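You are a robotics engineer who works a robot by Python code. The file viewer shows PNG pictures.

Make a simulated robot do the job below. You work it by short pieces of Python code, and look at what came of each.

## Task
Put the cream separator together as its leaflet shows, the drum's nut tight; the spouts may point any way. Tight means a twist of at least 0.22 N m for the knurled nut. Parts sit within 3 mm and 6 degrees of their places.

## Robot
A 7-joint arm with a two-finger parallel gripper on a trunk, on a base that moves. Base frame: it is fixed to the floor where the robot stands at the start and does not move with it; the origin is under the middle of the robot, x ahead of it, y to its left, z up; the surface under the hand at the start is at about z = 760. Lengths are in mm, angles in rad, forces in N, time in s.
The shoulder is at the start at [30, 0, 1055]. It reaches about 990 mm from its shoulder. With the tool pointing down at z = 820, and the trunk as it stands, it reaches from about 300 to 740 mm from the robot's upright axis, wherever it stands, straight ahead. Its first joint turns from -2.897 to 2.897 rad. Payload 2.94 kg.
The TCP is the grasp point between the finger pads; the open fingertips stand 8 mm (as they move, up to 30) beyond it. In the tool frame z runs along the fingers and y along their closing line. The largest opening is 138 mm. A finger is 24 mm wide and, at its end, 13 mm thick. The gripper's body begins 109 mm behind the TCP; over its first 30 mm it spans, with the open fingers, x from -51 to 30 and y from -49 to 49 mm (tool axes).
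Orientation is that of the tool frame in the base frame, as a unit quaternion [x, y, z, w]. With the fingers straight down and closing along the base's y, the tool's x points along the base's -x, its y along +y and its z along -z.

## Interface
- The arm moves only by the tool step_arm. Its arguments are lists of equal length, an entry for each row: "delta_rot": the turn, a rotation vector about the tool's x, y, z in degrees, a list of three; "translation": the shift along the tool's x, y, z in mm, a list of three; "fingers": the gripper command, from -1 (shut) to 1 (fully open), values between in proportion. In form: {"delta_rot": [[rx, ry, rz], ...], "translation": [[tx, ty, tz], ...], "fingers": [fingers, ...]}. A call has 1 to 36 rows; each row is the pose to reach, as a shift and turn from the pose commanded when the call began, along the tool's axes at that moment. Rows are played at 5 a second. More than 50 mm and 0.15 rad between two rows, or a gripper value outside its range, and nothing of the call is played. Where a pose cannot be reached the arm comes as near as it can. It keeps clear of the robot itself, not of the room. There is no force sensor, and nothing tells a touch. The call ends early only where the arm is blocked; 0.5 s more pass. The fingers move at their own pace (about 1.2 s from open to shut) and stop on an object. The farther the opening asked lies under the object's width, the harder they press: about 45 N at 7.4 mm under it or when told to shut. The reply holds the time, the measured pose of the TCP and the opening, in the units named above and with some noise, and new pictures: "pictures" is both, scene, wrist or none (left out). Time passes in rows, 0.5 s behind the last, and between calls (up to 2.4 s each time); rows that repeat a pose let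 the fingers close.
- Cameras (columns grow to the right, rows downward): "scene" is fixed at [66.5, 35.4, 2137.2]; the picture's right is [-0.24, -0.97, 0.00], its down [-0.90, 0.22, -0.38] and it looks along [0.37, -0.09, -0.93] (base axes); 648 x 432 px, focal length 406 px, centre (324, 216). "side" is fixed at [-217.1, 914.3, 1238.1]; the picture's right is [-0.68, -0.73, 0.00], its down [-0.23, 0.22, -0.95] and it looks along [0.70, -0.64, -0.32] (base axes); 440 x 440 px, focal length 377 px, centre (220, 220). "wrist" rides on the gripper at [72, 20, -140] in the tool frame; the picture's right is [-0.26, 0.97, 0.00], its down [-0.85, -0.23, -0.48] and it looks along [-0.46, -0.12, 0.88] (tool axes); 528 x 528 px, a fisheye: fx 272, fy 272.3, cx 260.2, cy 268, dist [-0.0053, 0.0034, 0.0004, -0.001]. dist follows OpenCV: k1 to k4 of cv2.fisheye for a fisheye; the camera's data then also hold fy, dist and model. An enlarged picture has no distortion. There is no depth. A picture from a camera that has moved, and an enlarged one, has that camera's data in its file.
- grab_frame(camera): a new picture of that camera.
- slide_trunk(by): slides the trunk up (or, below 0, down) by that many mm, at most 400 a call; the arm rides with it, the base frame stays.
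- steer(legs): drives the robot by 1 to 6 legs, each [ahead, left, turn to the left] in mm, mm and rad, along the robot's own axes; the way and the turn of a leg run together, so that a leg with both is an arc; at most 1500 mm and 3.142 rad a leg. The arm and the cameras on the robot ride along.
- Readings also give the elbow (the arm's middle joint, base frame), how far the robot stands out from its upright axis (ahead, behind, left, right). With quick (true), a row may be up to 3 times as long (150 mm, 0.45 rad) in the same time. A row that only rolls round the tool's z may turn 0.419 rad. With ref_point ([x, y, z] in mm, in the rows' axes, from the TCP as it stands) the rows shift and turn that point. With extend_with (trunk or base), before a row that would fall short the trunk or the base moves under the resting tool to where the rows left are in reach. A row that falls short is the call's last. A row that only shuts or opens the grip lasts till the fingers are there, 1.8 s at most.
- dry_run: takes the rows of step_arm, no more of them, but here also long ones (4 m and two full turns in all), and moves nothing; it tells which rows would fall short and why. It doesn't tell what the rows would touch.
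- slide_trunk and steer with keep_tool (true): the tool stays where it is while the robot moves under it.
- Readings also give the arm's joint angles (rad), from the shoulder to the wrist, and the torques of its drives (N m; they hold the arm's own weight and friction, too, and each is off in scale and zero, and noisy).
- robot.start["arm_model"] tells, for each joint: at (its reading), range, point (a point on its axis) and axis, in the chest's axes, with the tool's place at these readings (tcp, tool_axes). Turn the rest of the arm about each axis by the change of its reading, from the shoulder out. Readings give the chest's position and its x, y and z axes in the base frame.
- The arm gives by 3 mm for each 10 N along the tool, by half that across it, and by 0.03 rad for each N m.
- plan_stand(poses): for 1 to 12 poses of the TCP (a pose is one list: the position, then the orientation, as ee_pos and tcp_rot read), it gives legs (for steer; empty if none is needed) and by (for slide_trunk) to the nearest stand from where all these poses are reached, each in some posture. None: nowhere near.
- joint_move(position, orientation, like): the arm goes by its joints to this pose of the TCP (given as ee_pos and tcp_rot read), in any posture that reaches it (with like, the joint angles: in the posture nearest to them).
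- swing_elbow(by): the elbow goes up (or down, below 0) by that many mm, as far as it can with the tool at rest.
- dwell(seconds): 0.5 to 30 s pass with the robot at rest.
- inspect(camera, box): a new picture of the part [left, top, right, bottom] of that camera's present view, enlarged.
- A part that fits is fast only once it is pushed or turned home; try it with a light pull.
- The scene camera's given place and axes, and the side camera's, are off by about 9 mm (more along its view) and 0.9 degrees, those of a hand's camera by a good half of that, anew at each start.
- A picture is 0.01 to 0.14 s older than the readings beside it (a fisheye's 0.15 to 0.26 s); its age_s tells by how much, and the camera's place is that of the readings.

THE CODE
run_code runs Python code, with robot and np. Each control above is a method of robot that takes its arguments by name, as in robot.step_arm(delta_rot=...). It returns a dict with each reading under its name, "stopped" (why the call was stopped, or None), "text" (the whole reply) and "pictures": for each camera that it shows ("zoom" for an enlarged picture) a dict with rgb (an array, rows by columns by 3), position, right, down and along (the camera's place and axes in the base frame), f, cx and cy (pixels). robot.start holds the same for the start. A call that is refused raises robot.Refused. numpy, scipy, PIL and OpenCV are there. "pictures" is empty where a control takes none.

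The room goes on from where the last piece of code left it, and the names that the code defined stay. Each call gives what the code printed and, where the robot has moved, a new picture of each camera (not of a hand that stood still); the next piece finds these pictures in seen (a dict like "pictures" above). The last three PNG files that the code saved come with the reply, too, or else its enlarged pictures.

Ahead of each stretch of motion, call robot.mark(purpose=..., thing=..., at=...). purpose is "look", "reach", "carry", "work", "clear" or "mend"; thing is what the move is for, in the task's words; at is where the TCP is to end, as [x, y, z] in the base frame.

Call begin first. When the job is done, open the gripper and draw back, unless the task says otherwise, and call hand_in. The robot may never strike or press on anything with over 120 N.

Request:
begin()

```text
The code runs in /workdir/runs/start0.
time_s: 0.0
ee_pos: [417.2, 116.4, 1103.0]
tcp_rot: [0.0, 1.0, 0.0, 0.0]
grip_width: 138.0
joint angles: [-0.243, 0.056, 0.052, 1.723, -0.003, 1.365, 0.295]
joint torques: [-0.08, -10.96, -0.5, -6.85, -0.01, 0.08, -0.08]
elbow: [81.0, 16.5, 1412.5]
trunk travel left (down, up): [-275.0, 179.0]
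robot x, y, heading: [1.8, -0.1, -0.0]
stands out: [467.0, 283.0, 283.0, 283.0]
chest position: [1.1, -1.1, 1055.3]
chest axes: [[1.0, 0.0, 0.0], [0.0, 1.0, 0.0], [0.0, 0.0, 1.0]]
at 0 s; pictures: scene, wrist, side
```

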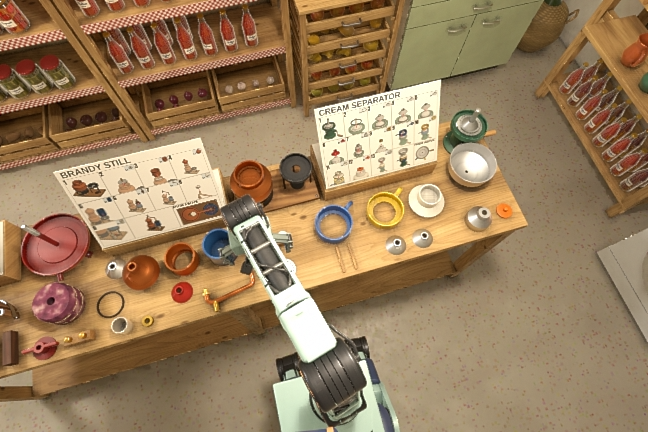

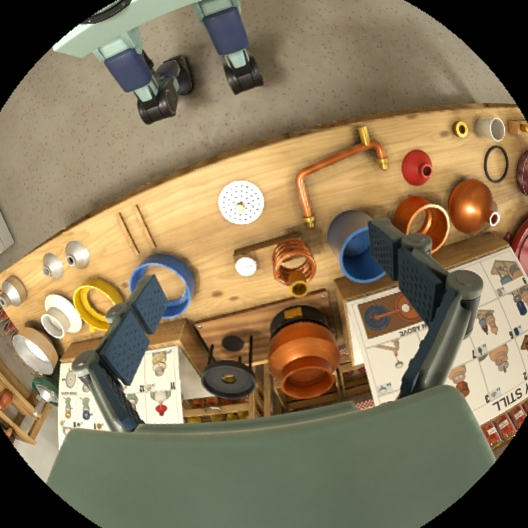

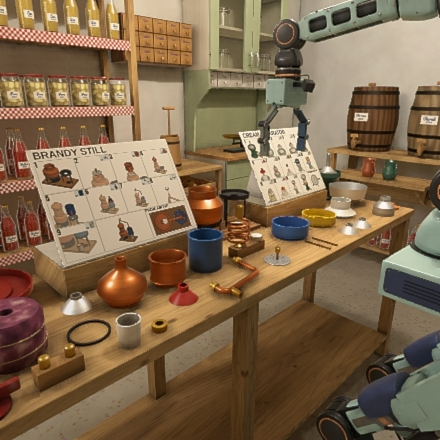

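```python
from PIL import Image
import cv2, json
print(robot.start.keys())
print(robot.start['arm_model'])
print({k:(v if k!='rgb' else v.shape) for k,v in robot.start['pictures']['scene'].items()})
print({k:(v if k!='rgb' else v.shape) for k,v in robot.start['pictures']['wrist'].items()})
def zoom(cam,box,name=None):
    r=robot.inspect(camera=cam,box=box)
    p=r['pictures']['zoom']
    if name: Image.fromarray(p['rgb']).save(name)
    return p
p=zoom('scene',[310,75,450,200],'a.png'); print({k:(v if k!='rgb' else v.shape) for k,v in p.items()})
p=zoom('scene',[420,100,530,240],'b.png')
p=zoom('scene',[305,175,450,280],'c.png')
```

```text
dict_keys(['stopped', 'text', 'time_s', 'ee_pos', 'tcp_rot', 'grip_width', 'joint angles', 'joint torques', 'elbow', 'trunk travel left (down, up)', 'robot x, y, heading', 'stands out', 'chest position', 'chest axes', 'pictures', 'arm_model'])
{'at': [-0.24208, 0.0555, 0.05271, 1.72194, -0.00279, 1.36415, 0.29548], 'range': [[-2.86234, 2.86234], [-1.46608, 2.05949], [-2.56563, 2.56563], [0.03491, 2.56563], [-2.86234, 2.86234], [-2.00713, 2.00713], [-3.00197, 3.00197]], 'point': [[30.0, 0.0, -140.0], [30.0, 0.0, 0.0], [35.8, 1.4, 107.8], [82.1, 14.7, 357.6], [193.7, 48.6, 368.0], [416.5, 116.4, 319.2], [416.5, 116.4, 249.2]], 'axis': [[0.0, 0.0, -1.0], [-0.2398, 0.9708, 0.0], [0.0539, 0.0133, 0.9985], [-0.2906, 0.9568, 0.0029], [0.9363, 0.285, -0.2052], [-0.2911, 0.9567, 0.0001], [-0.0001, 0.0001, -1.0]], 'slides': [False, False, False, False, False, False, False], 'tcp': [416.5, 116.4, 47.2], 'tool_axes': [[-1.0, 0.0, 0.0001], [0.0, 1.0, 0.0001], [-0.0001, 0.0001, -1.0]]}
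{'position': array([  66.5,   35.4, 2137.2]), 'right': array([-0.2404, -0.9707,  0.    ]), 'down': array([-0.8987,  0.2225, -0.378 ]), 'along': array([ 0.3669, -0.0909, -0.9258]), 'f': 406.1, 'cx': 324.0, 'cy': 216.0, 'age_s': 0.104, 'rgb': (432, 648, 3)}
{'position': array([ 342.8,  135.8, 1242.4]), 'right': array([ 0.262 ,  0.9651, -0.001 ]), 'down': array([ 0.8487, -0.2299,  0.4762]), 'along': array([ 0.4594, -0.1256, -0.8794]), 'f': 272.0, 'cx': 260.2, 'cy': 268.0, 'fy': 272.3, 'dist': array([-0.0053,  0.0034,  0.0004, -0.001 ]), 'model': 'fisheye', 'age_s': 0.2, 'rgb': (528, 528, 3)}
{'position': array([  66.5,   35.4, 2137.2]), 'right': array([-0.2404, -0.9707,  0.    ]), 'down': array([-0.8987,  0.2225, -0.378 ]), 'along': array([ 0.3669, -0.0909, -0.9258]), 'f': 1403.5, 'cx': 130.5, 'cy': 487.3, 'age_s': 0.104, 'rgb': (432, 648, 3)}
at 0 s; pictures: a.png, b.png, c.png
```

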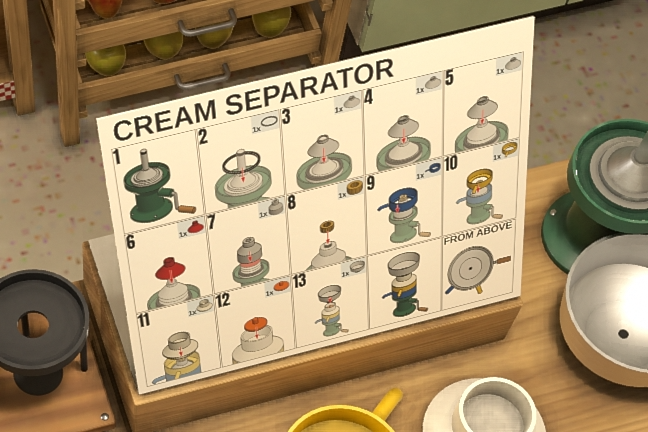

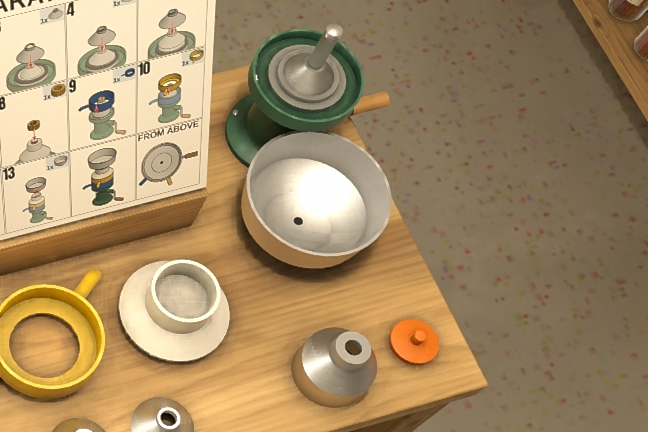

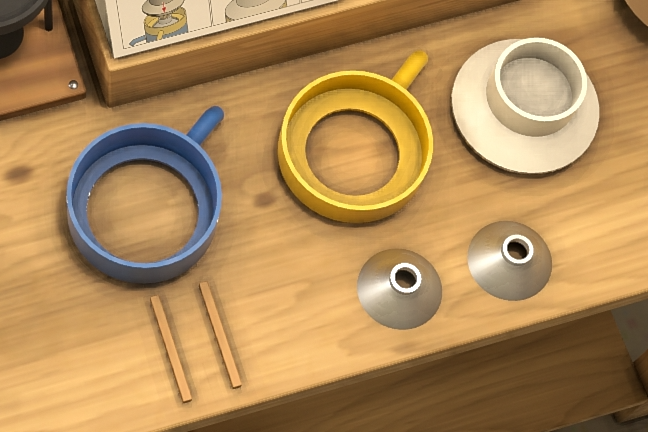

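```python
def big(p,name,s=2):
    Image.fromarray(cv2.resize(p['rgb'],None,fx=s,fy=s,interpolation=cv2.INTER_CUBIC)).save(name)
p=zoom('scene',[312,98,382,145]);big(p,'a.png')
p=zoom('scene',[372,85,445,145]);big(p,'b.png')
p=zoom('scene',[315,135,385,195]);big(p,'c.png')
```

```text
at 0 s; pictures: a.png, b.png, c.png
```

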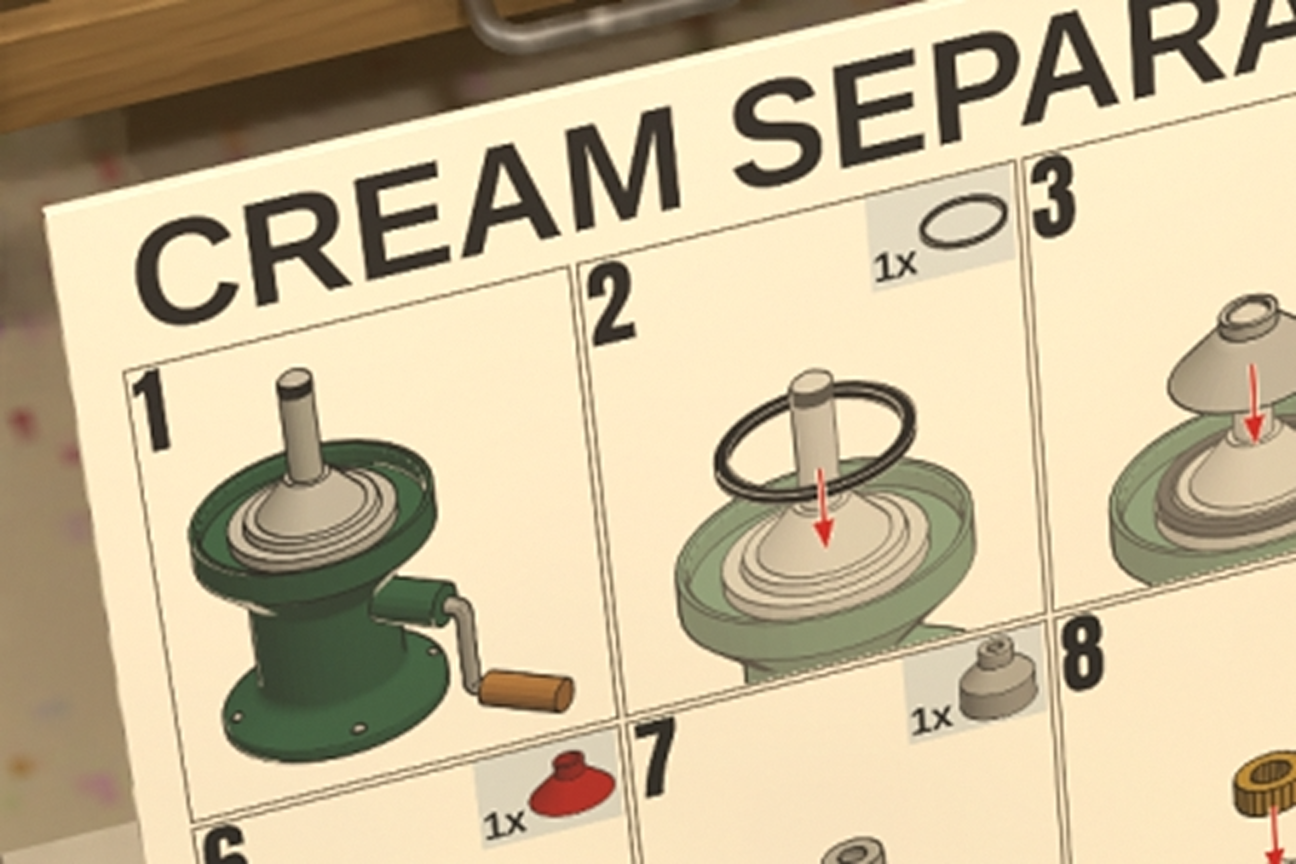

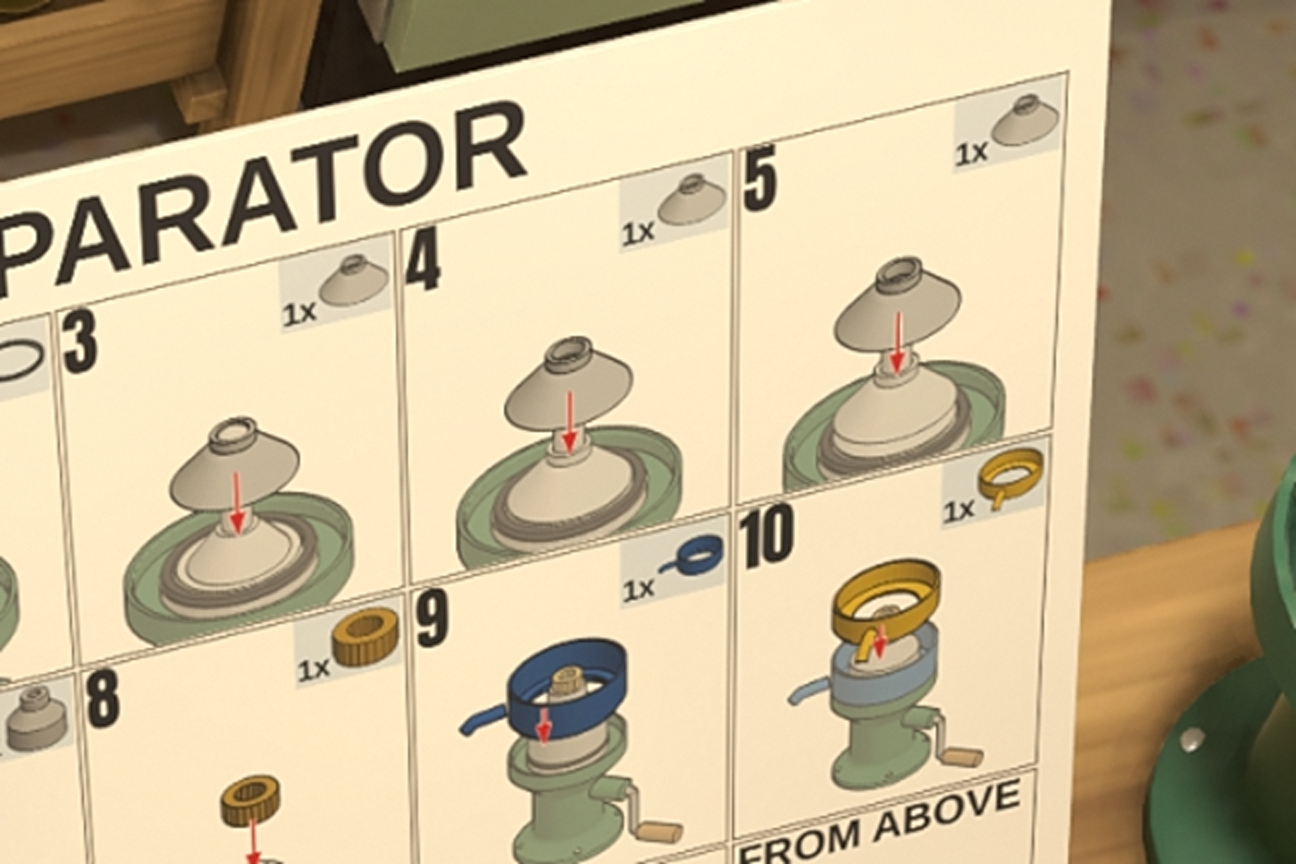

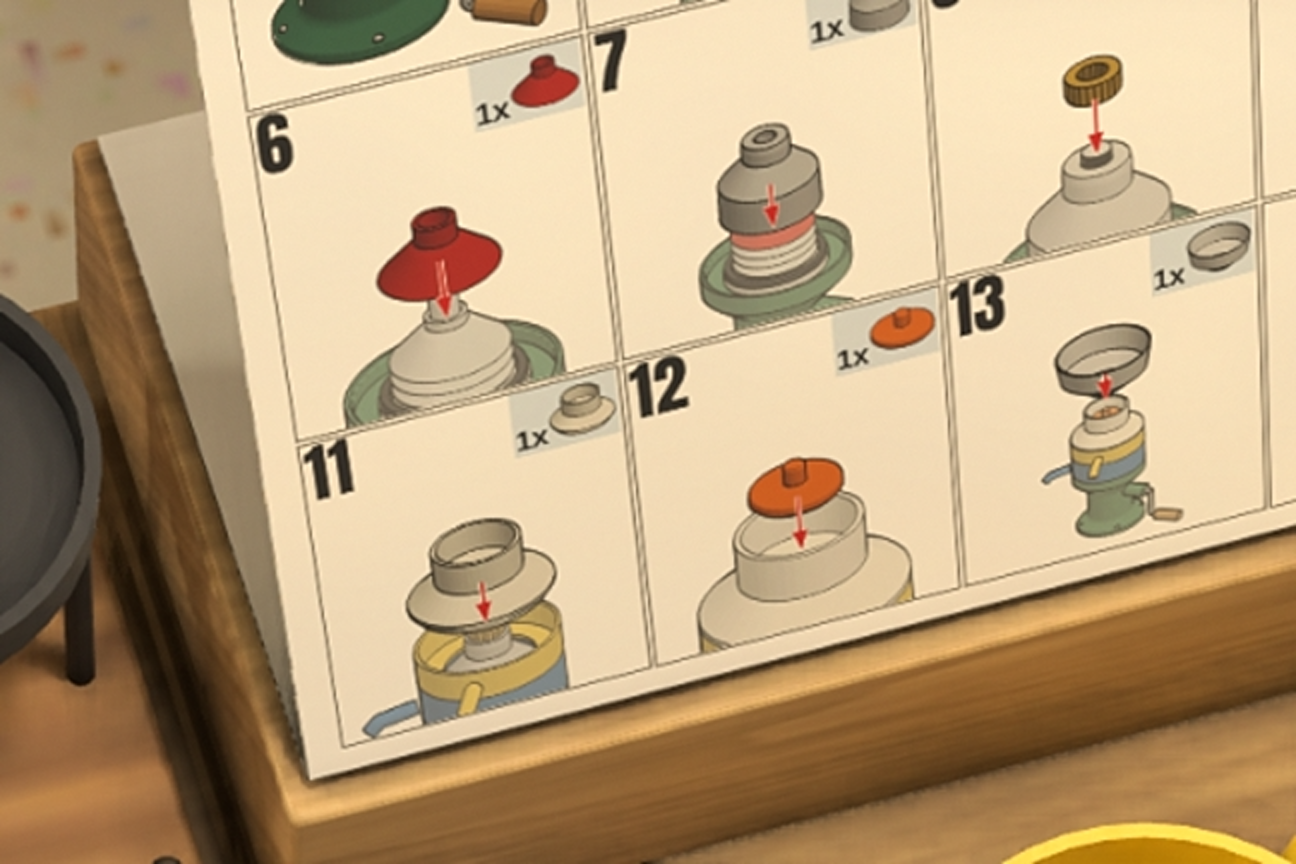

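```python
p=zoom('scene',[372,120,445,180]);big(p,'a.png')
p=zoom('scene',[80,230,260,350]);big(p,'b.png')
p=zoom('scene',[0,200,150,380]);big(p,'c.png')
```

```text
at 0 s; pictures: a.png, b.png, c.png
```

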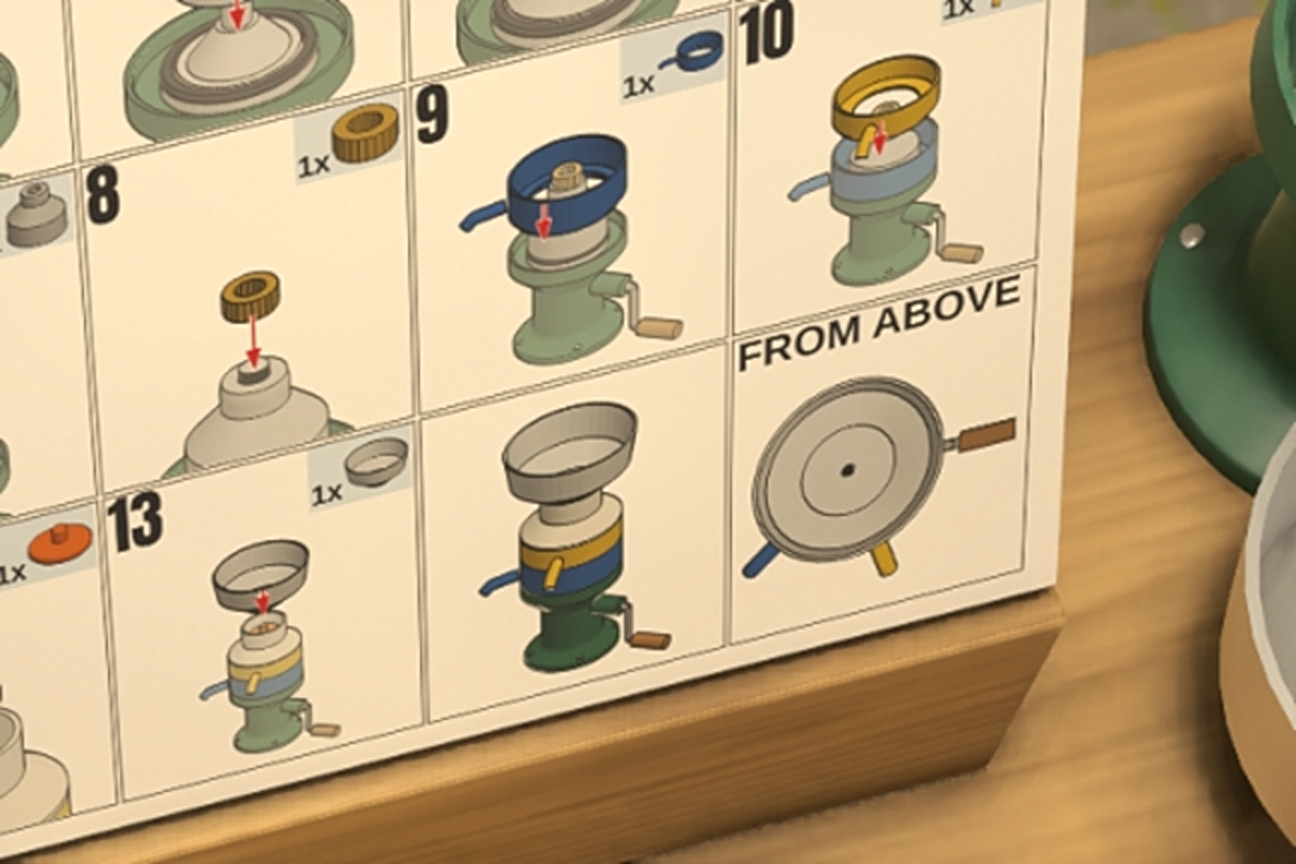

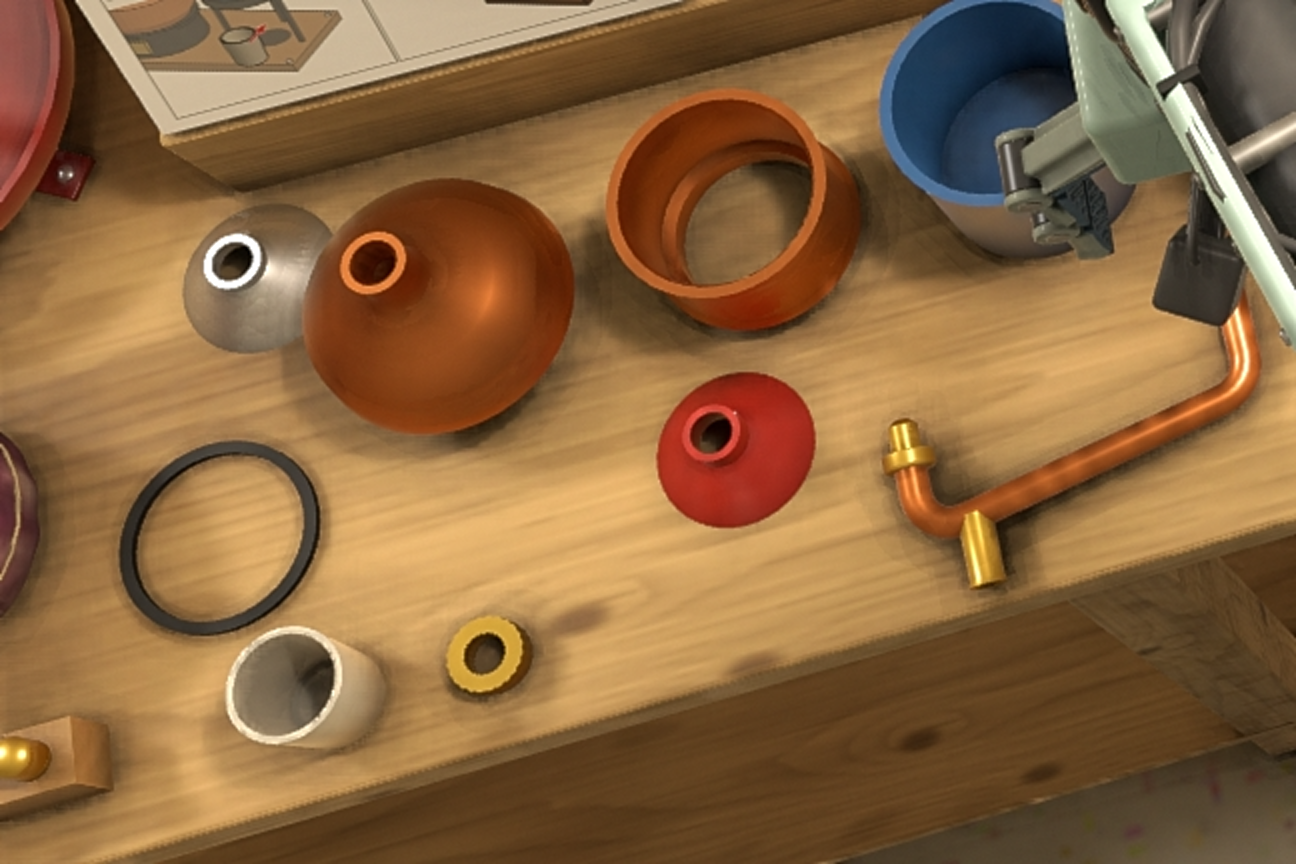

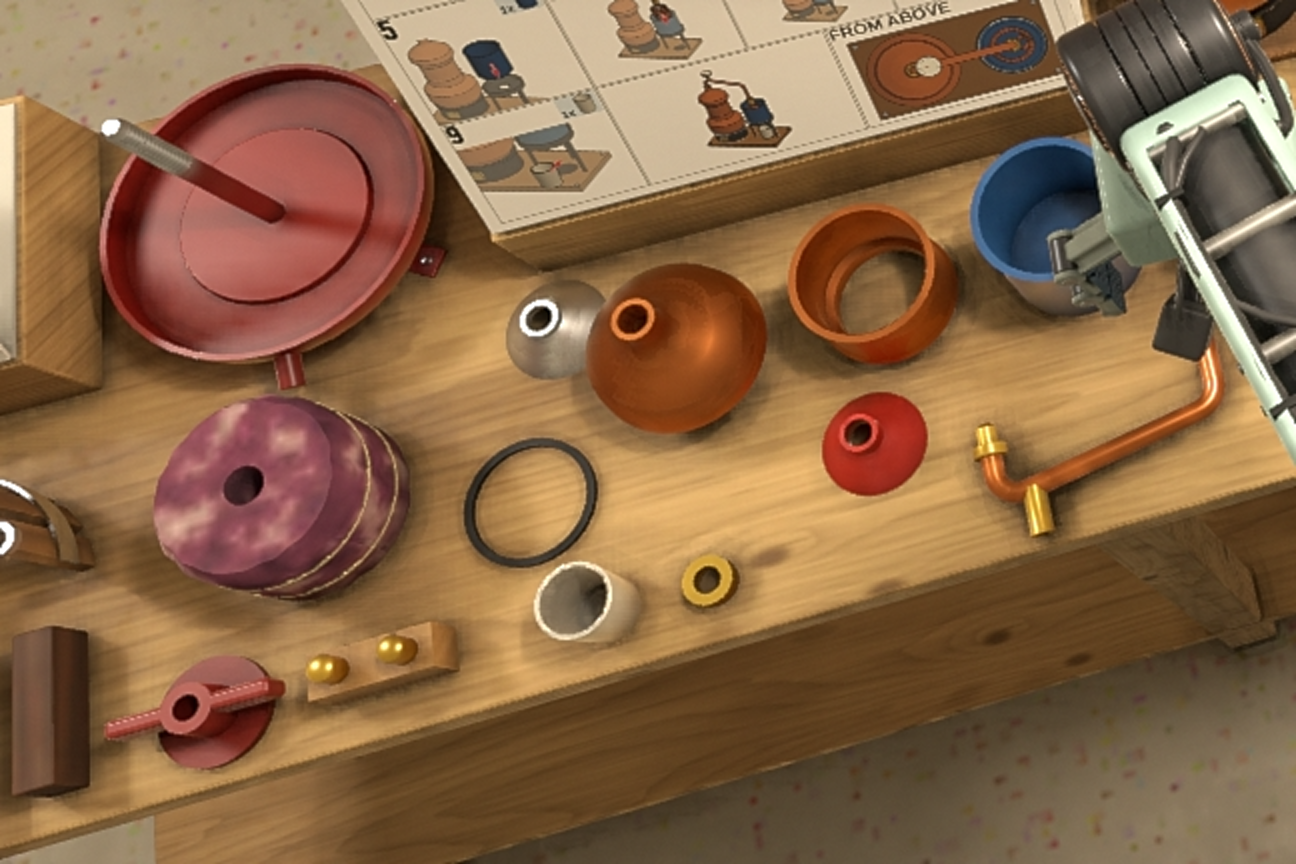

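```python
from scipy.spatial.transform import Rotation as Rot
S0=robot.start['pictures']
def ray(p,u,v):
    if p.get('model')=='fisheye':
        K=np.array([[p['f'],0,p['cx']],[0,p['fy'],p['cy']],[0,0,1.]])
        x=(u-p['cx'])/p['f']; y=(v-p['cy'])/p['fy']
        td=np.hypot(x,y); k=p['dist']; t=td
        for _ in range(20):
            t=td/(1+k[0]*t**2+k[1]*t**4+k[2]*t**6+k[3]*t**8)
        s=np.sin(t)/max(td,1e-9)
        d=x*s*p['right']+y*s*p['down']+np.cos(t)*p['along']
    else:
        d=(u-p['cx'])/p['f']*p['right']+(v-p['cy'])/p.get('fy',p['f'])*p['down']+p['along']
    return d/np.linalg.norm(d)
def onz(p,u,v,z):
    d=ray(p,u,v); return p['position']+d*(z-p['position'][2])/d[2]
def proj(p,X):
    X=np.asarray(X,float); d=X-p['position']
    x=d@p['right'];y=d@p['down'];z=d@p['along']
    if p.get('model')=='fisheye':
        r=np.hypot(x,y); t=np.arctan2(r,z);k=p['dist']
        td=t*(1+k[0]*t**2+k[1]*t**4+k[2]*t**6+k[3]*t**8)
        return np.stack([p['cx']+p['f']*td*x/r,p['cy']+p['fy']*td*y/r],-1)
    return np.stack([p['cx']+p['f']*x/z,p['cy']+p.get('fy',p['f'])*y/z],-1)
for n,(u,v,z) in dict(ring=(110,305,763),disc1=(115,269,770),red=(182,292,770),nut=(148,321,770),disc2=(396,245,770),disc3=(423,239,770),blue=(334,225,780),yellow=(385,210,780),white=(427,202,770),hood=(479,219,780),orange=(505,211,765),bowl=(472,164,840),base=(469,124,900),edge1=(527,225,760),edge2=(100,352,760)).items():
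    print(n,onz(S0['scene'],u,v,z).round())
p=zoom('side',[260,150,420,260]);big(p,'a.png')
p=zoom('side',[40,240,210,360]);big(p,'b.png')
p=zoom('side',[310,155,400,225]);big(p,'c.png')
```

```text
ring [471. 675. 763.]
disc1 [590. 649. 770.]
red [454. 433. 770.]
nut [385. 553. 770.]
disc2 [ 440. -319.  770.]
disc3 [ 438. -419.  770.]
blue [ 562. -124.  780.]
yellow [ 574. -319.  780.]
white [ 571. -481.  770.]
hood [ 459. -637.  780.]
orange [ 470. -749.  765.]
bowl [ 650. -664.  840.]
base [ 780. -683.  900.]
edge1 [ 401. -807.  760.]
edge2 [326. 715. 760.]
at 0 s; pictures: a.png, b.png, c.png
```

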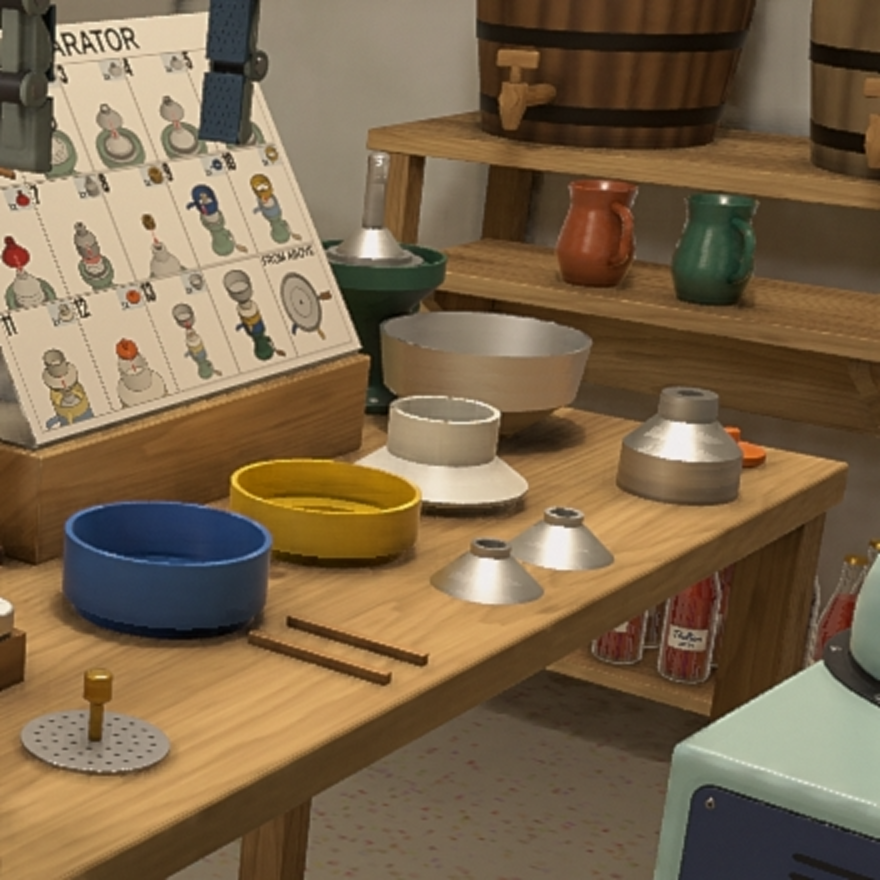

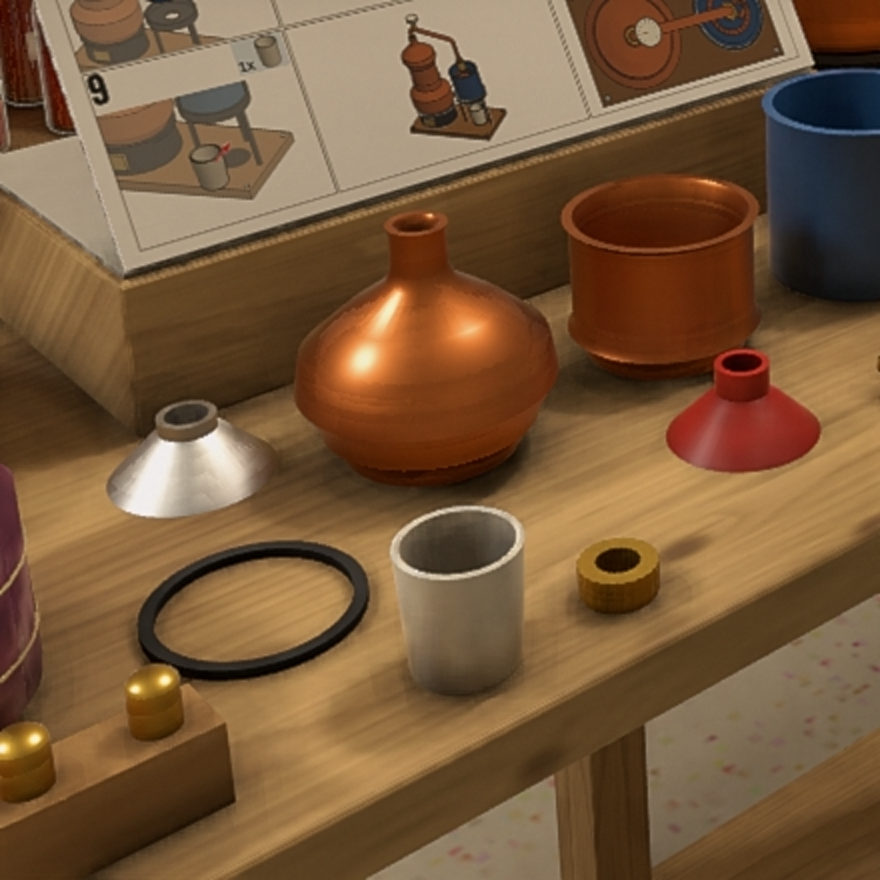

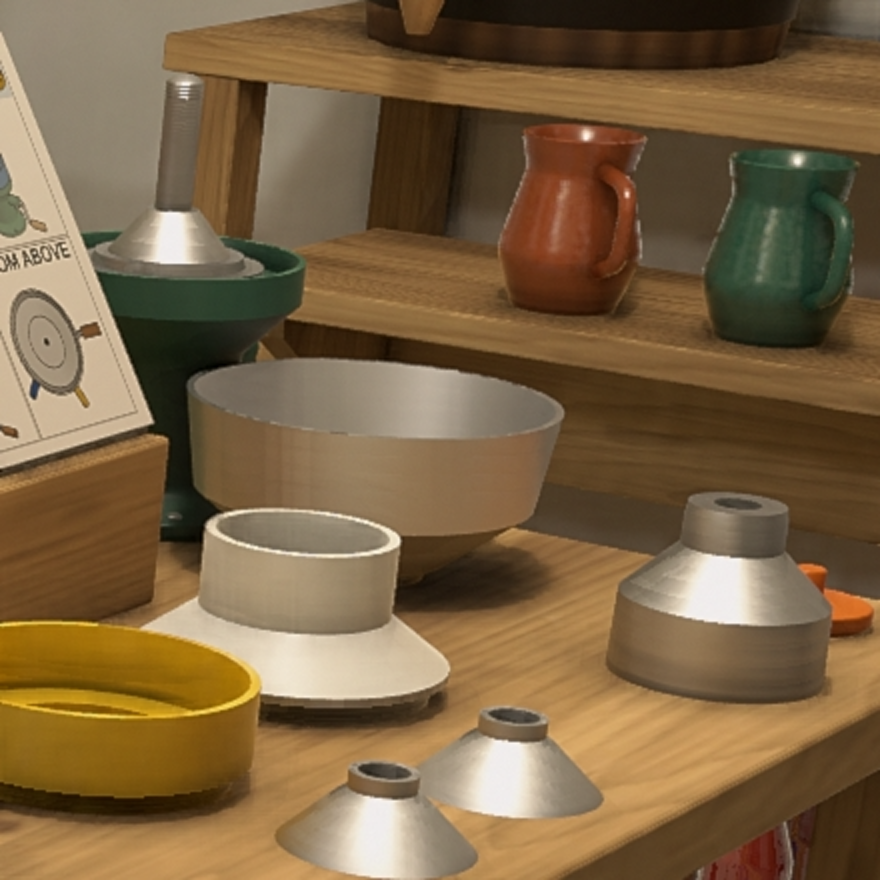

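```python
W1=zoom('wrist',[390,100,528,238]);big(W1,'a.png');print({k:(v if k!='rgb' else v.shape) for k,v in W1.items()})
W2=zoom('wrist',[0,225,135,360]);big(W2,'b.png')
W3=zoom('wrist',[110,160,330,330]);big(W3,'c.png')
for uv in [(540,95),(612,212),(600,250),(648,345),(567,60)]:
    print(uv,onz(S0['scene'],*uv,0).round())
```

```text
{'position': array([ 342.8,  135.8, 1242.4]), 'right': array([ 0.262 ,  0.9651, -0.001 ]), 'down': array([ 0.8487, -0.2299,  0.4762]), 'along': array([ 0.4594, -0.1256, -0.8794]), 'f': 260.8, 'cx': -31.6, 'cy': 559.1, 'age_s': 0.2, 'rgb': (528, 528, 3)}
(540, 95) [ 1399. -1735.     0.]
(612, 212) [  542. -1776.     0.]
(600, 250) [  353. -1599.     0.]
(648, 345) [ -159. -1588.     0.]
(567, 60) [ 1622. -2038.     0.]
at 0 s; pictures: a.png, b.png, c.png
```

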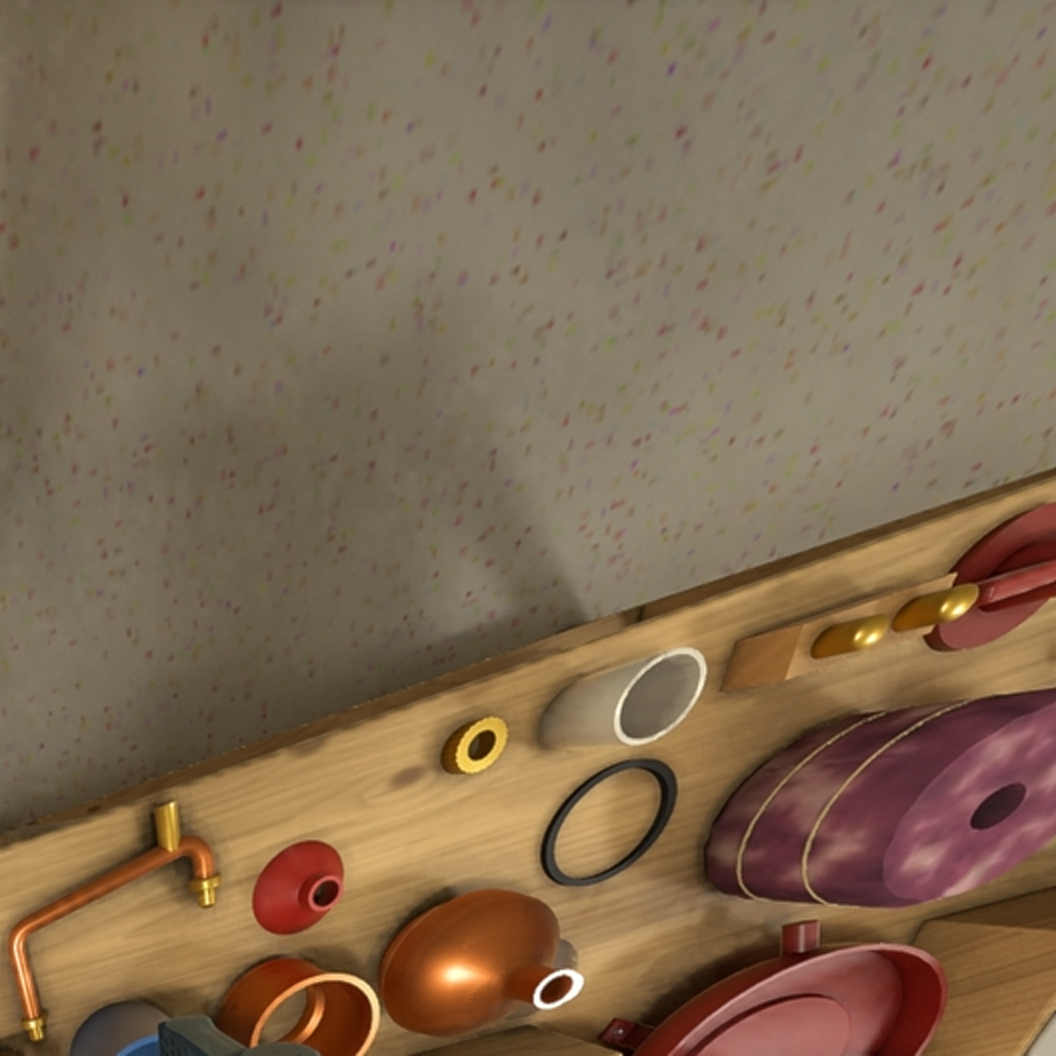

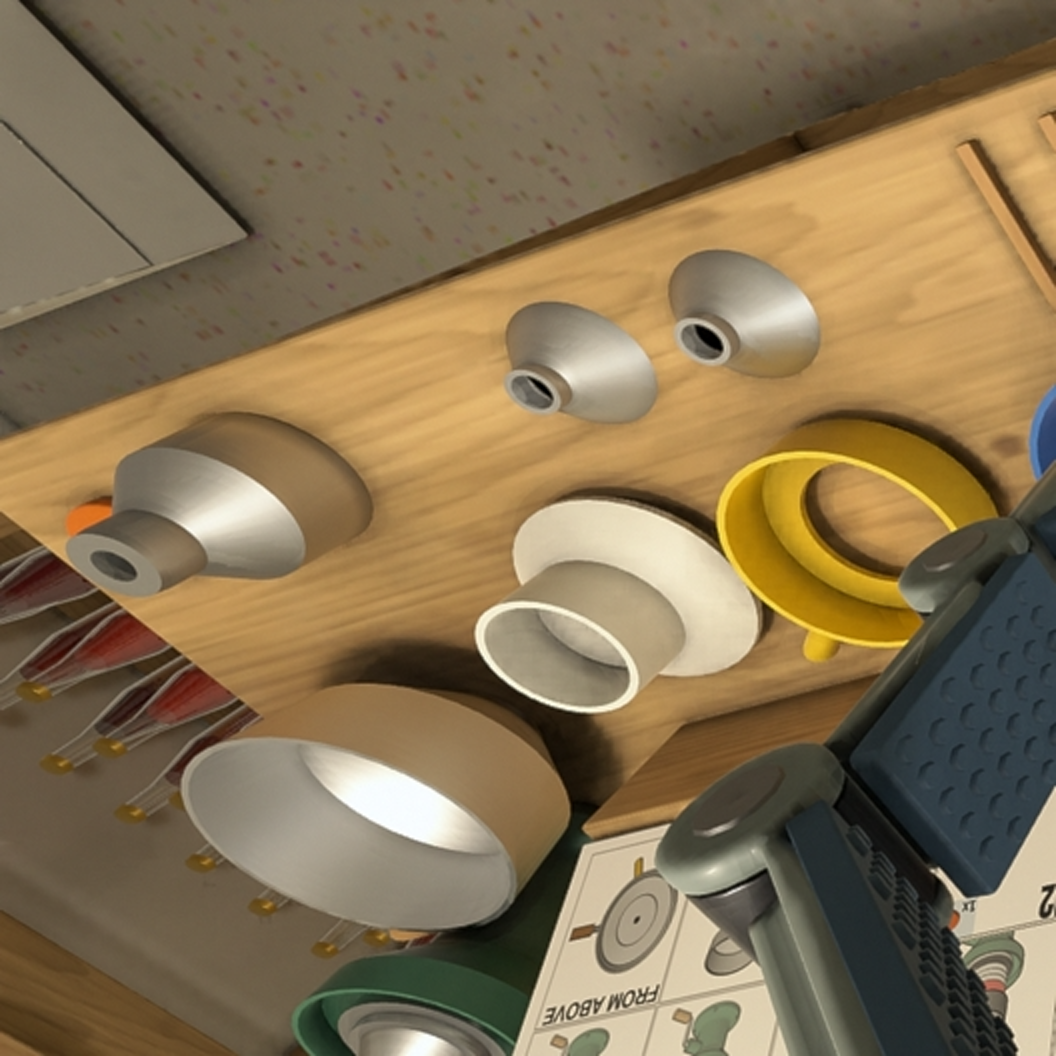

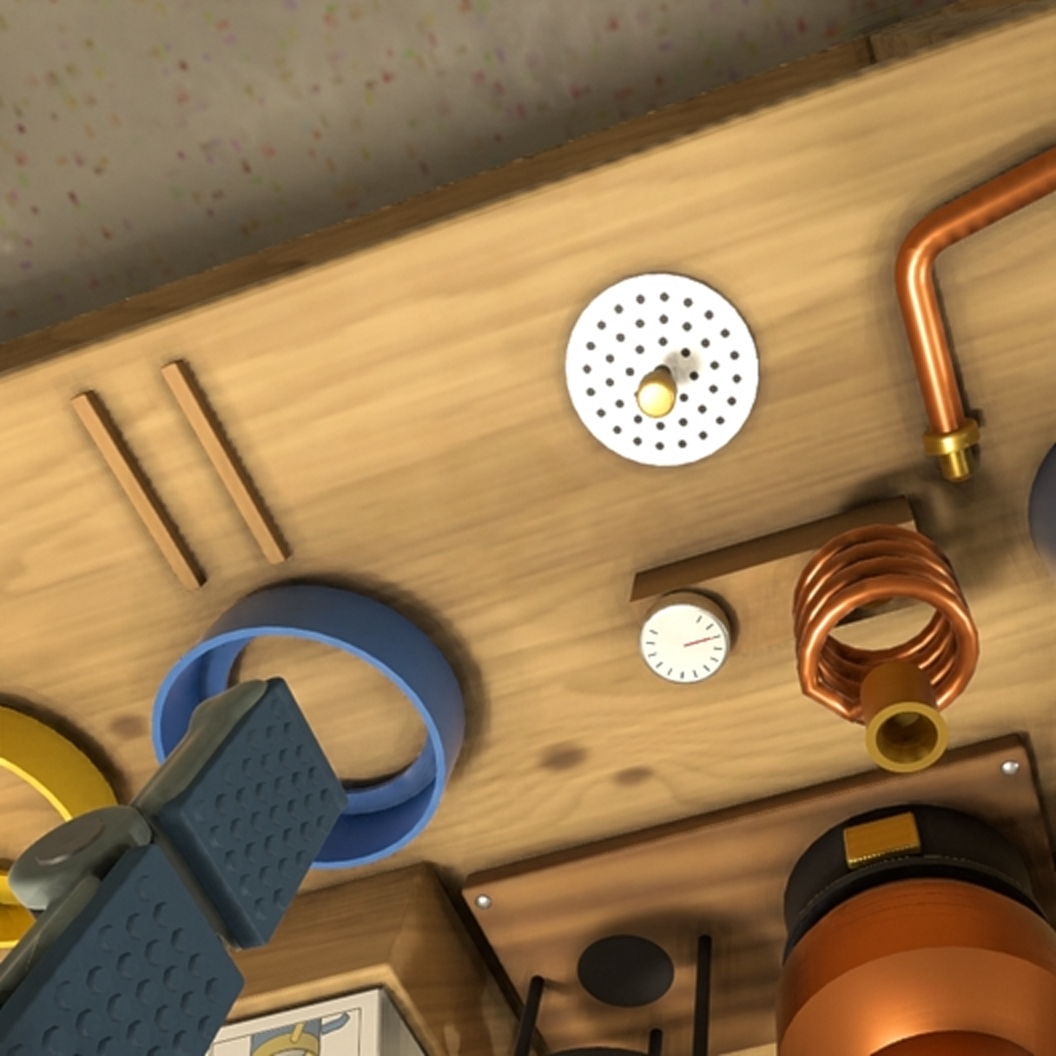

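```python
from scipy.optimize import least_squares
SL=zoom('scene',[80,230,260,350]);SC=zoom('scene',[305,175,450,280]);SR=zoom('scene',[420,100,530,240])
DR=zoom('side',[260,150,420,260]);DL=zoom('side',[40,240,210,360]);DR2=zoom('side',[310,155,400,225])
for p in (SL,SC,SR): p['cam']='scene'
for p in (DR,DL,DR2): p['cam']='side'
for p in (W1,W2,W3): p['cam']='wrist'
CAL={'scene':np.zeros(6),'side':np.zeros(6),'wrist':np.zeros(6)}
def cor(p,cal=None):
    c=(cal or CAL)[p['cam']]
    M=np.stack([p['right'],p['down'],p['along']],1)
    U,_,Vt=np.linalg.svd(M);M=U@Vt
    M2=M@Rot.from_rotvec(c[:3]).as_matrix()
    q=dict(p);q['right'],q['down'],q['along']=M2.T;q['position']=p['position']+M@c[3:]
    return q
h=lambda u,v:(u/2,v/2)
PTS=dict(
nut=[(SL,h(484,654)),(DL,h(618,561)),(W1,h(481,744))],
red=[(SL,h(712,433)),(DL,h(742,362)),(W1,h(324,892))],
disc1=[(SL,h(233,261)),(DL,h(186,413))],
cup=[(SL,h(284,686)),(DL,h(457,541)),(W1,h(660,697))],
ring=[(SL,h(219,538)),(DL,h(253,606)),(W1,h(610,822))],
copper=[(SL,h(373,262)),(DL,h(416,222)),(W1,h(558,989))],
disc2=[(SC,(405,277)),(DR2,h(384,770)),(W2,h(703,341))],
disc3=[(SC,(517,248)),(DR2,h(513,715)),(W2,h(533,391))],
white=[(SC,(541,79)),(DR2,h(302,531)),(W2,h(557,656))],
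hood=[(SR,(353,348)),(DR2,h(737,503)),(W2,h(114,564))],
bowl=[(SR,(318,193)),(DR2,h(376,398))],
spindle=[(SR,(334,31)),(DR2,h(184,78))],
s1=[(SC,(155,297)),(W3,h(277,560)),(DR,h(252,634))],
s2=[(SC,(186,400)),(W3,h(172,366)),(DR,h(388,677))],
s3=[(SC,(204,283)),(W3,h(193,586)),(DR,h(289,620))],
s4=[(SC,(237,386)),(W3,h(82,397)),(DR,h(425,657))],
)
def tri(obs):
    A=np.zeros((3,3));b=np.zeros(3)
    for p,uv in obs:
        q=cor(p);d=ray(q,*uv);P=np.eye(3)-np.outer(d,d);A+=P;b+=P@q['position']
    return np.linalg.solve(A,b)
names=list(PTS)
def res(x):
    cal={c:x[6*i:6*i+6] for i,c in enumerate(['scene','side','wrist'])}
    r=[]
    for i,n in enumerate(names):
        X=x[18+3*i:21+3*i]
        for p,uv in PTS[n]: r+=list((proj(cor(p,cal),X)-uv)/0.7)
    for c,s in (('scene',1),('side',1),('wrist',.55)):
        r+=list(cal[c][:3]/(0.010*s))+list(cal[c][3:]/(7*s))
    return np.array(r)
x0=np.concatenate([np.zeros(18)]+[tri(PTS[n]) for n in names])
s=least_squares(res,x0,x_scale='jac')
print(np.round(s.fun,1))
for i,c in enumerate(['scene','side','wrist']): CAL[c]=s.x[6*i:6*i+6];print(c,np.degrees(CAL[c][:3]).round(2),CAL[c][3:].round(1))
P0={n:s.x[18+3*i:21+3*i] for i,n in enumerate(names)}
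for n in names: print(n,P0[n].round(1))
```

```text
[ 0.3  0.2 -0.2 -0.   0.2  0.1  0.   0.   0.3  0.2  0.4  0.5  0.1  0.1
 -0.1 -0.1 -0.2 -0.9  0.2  0.3 -0.  -0.8 -0.5  0.4  0.4  0.1  0.   1.1
  0.1  0.5 -0.5 -0.6 -0.6 -0.   0.2  0.4 -0.4  0.  -0.2  0.1  0.3  0.6
 -0.2 -0.2  0.3  0.4 -0.3  0.1  0.2  0.5 -0.3  0.8 -0.1 -0.5  0.5 -0.4
  0.4 -0.3  0.6  0.7 -0.7 -0.2 -0.3 -0.4  0.4  0.1 -0.3 -0.3 -0.  -0.1
  0.5  0.2  0.4 -0.2 -0.1 -0.7 -0.9 -0.2  0.2 -0.2  0.8  0.1  1.1 -0.3
 -0.5 -0.7 -0.7 -0.5 -0.3  0.5  0.2  0.6 -0.1  0.3 -0.5 -0.2  0.8 -1.
 -0.2 -0.2  0.4  0.6  0.5  0.4  0.6  0.2 -0.4 -0.3]
scene [ 0.12  0.36 -0.04] [ 2.2 -3.6 -1.7]
side [ 0.49 -0.57 -0.14] [-1.2  2.9  3.9]
wrist [0.17 0.11 0.2 ] [ 0.7 -1.4 -1.1]
nut [389.  541.2 774.5]
red [459.3 423.3 796.4]
disc1 [596.9 634.7 792.2]
cup [387.3 612.4 815.6]
ring [474.2 660.4 764.7]
copper [549.3 538.2 873.7]
disc2 [ 447.7 -336.   784.7]
disc3 [ 449.5 -438.1  784.2]
white [ 582.3 -497.   822.7]
hood [ 466.1 -654.4  830.5]
bowl [ 658.9 -687.   839.5]
spindle [ 789.8 -708.   975.4]
s1 [ 489.3 -126.4  761.4]
s2 [ 394.9 -129.2  760.4]
s3 [ 492.  -171.5  758.9]
s4 [ 396.7 -174.   760. ]
at 0 s; pictures: 020_zoom.png, 021_zoom.png, 022_zoom.png
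```

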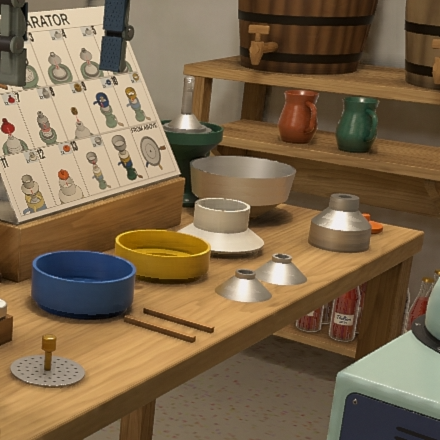

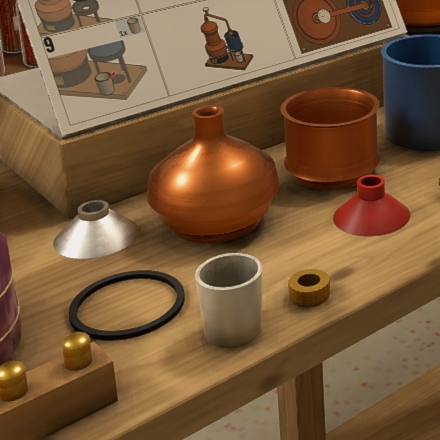

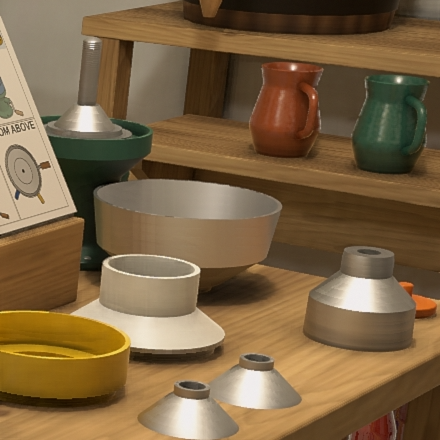

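```python
def look(cam,X,half,pic=None):
    """enlarged picture about world point X; half = half size in mm"""
    base=pic or (S0[cam] if cam!='wrist' else robot.grab_frame(camera='wrist')['pictures']['wrist'])
    base=dict(base);base['cam']=cam;q=cor(base)
    u,v=proj(q,X);d=np.linalg.norm(np.asarray(X)-q['position'])
    hp=half/d*q['f']
    H,W=base['rgb'].shape[:2]
    hx=hp*W/H
    box=[max(0,u-hx),max(0,v-hp),min(W,u+hx),min(H,v+hp)]
    p=zoom(cam,[int(round(b)) for b in box]);p['cam']=cam
    return p
B1=look('scene',[790,-708,920],110);big(B1,'a.png')
B2=look('side',[790,-708,920],110);big(B2,'b.png')
B3=look('wrist',[790,-708,920],120);big(B3,'c.png')
print(B1['f'],B2['f'],B3['f'])
```

```text
3132.7 3861.1 664.1
at 0 s; pictures: a.png, b.png, c.png
```

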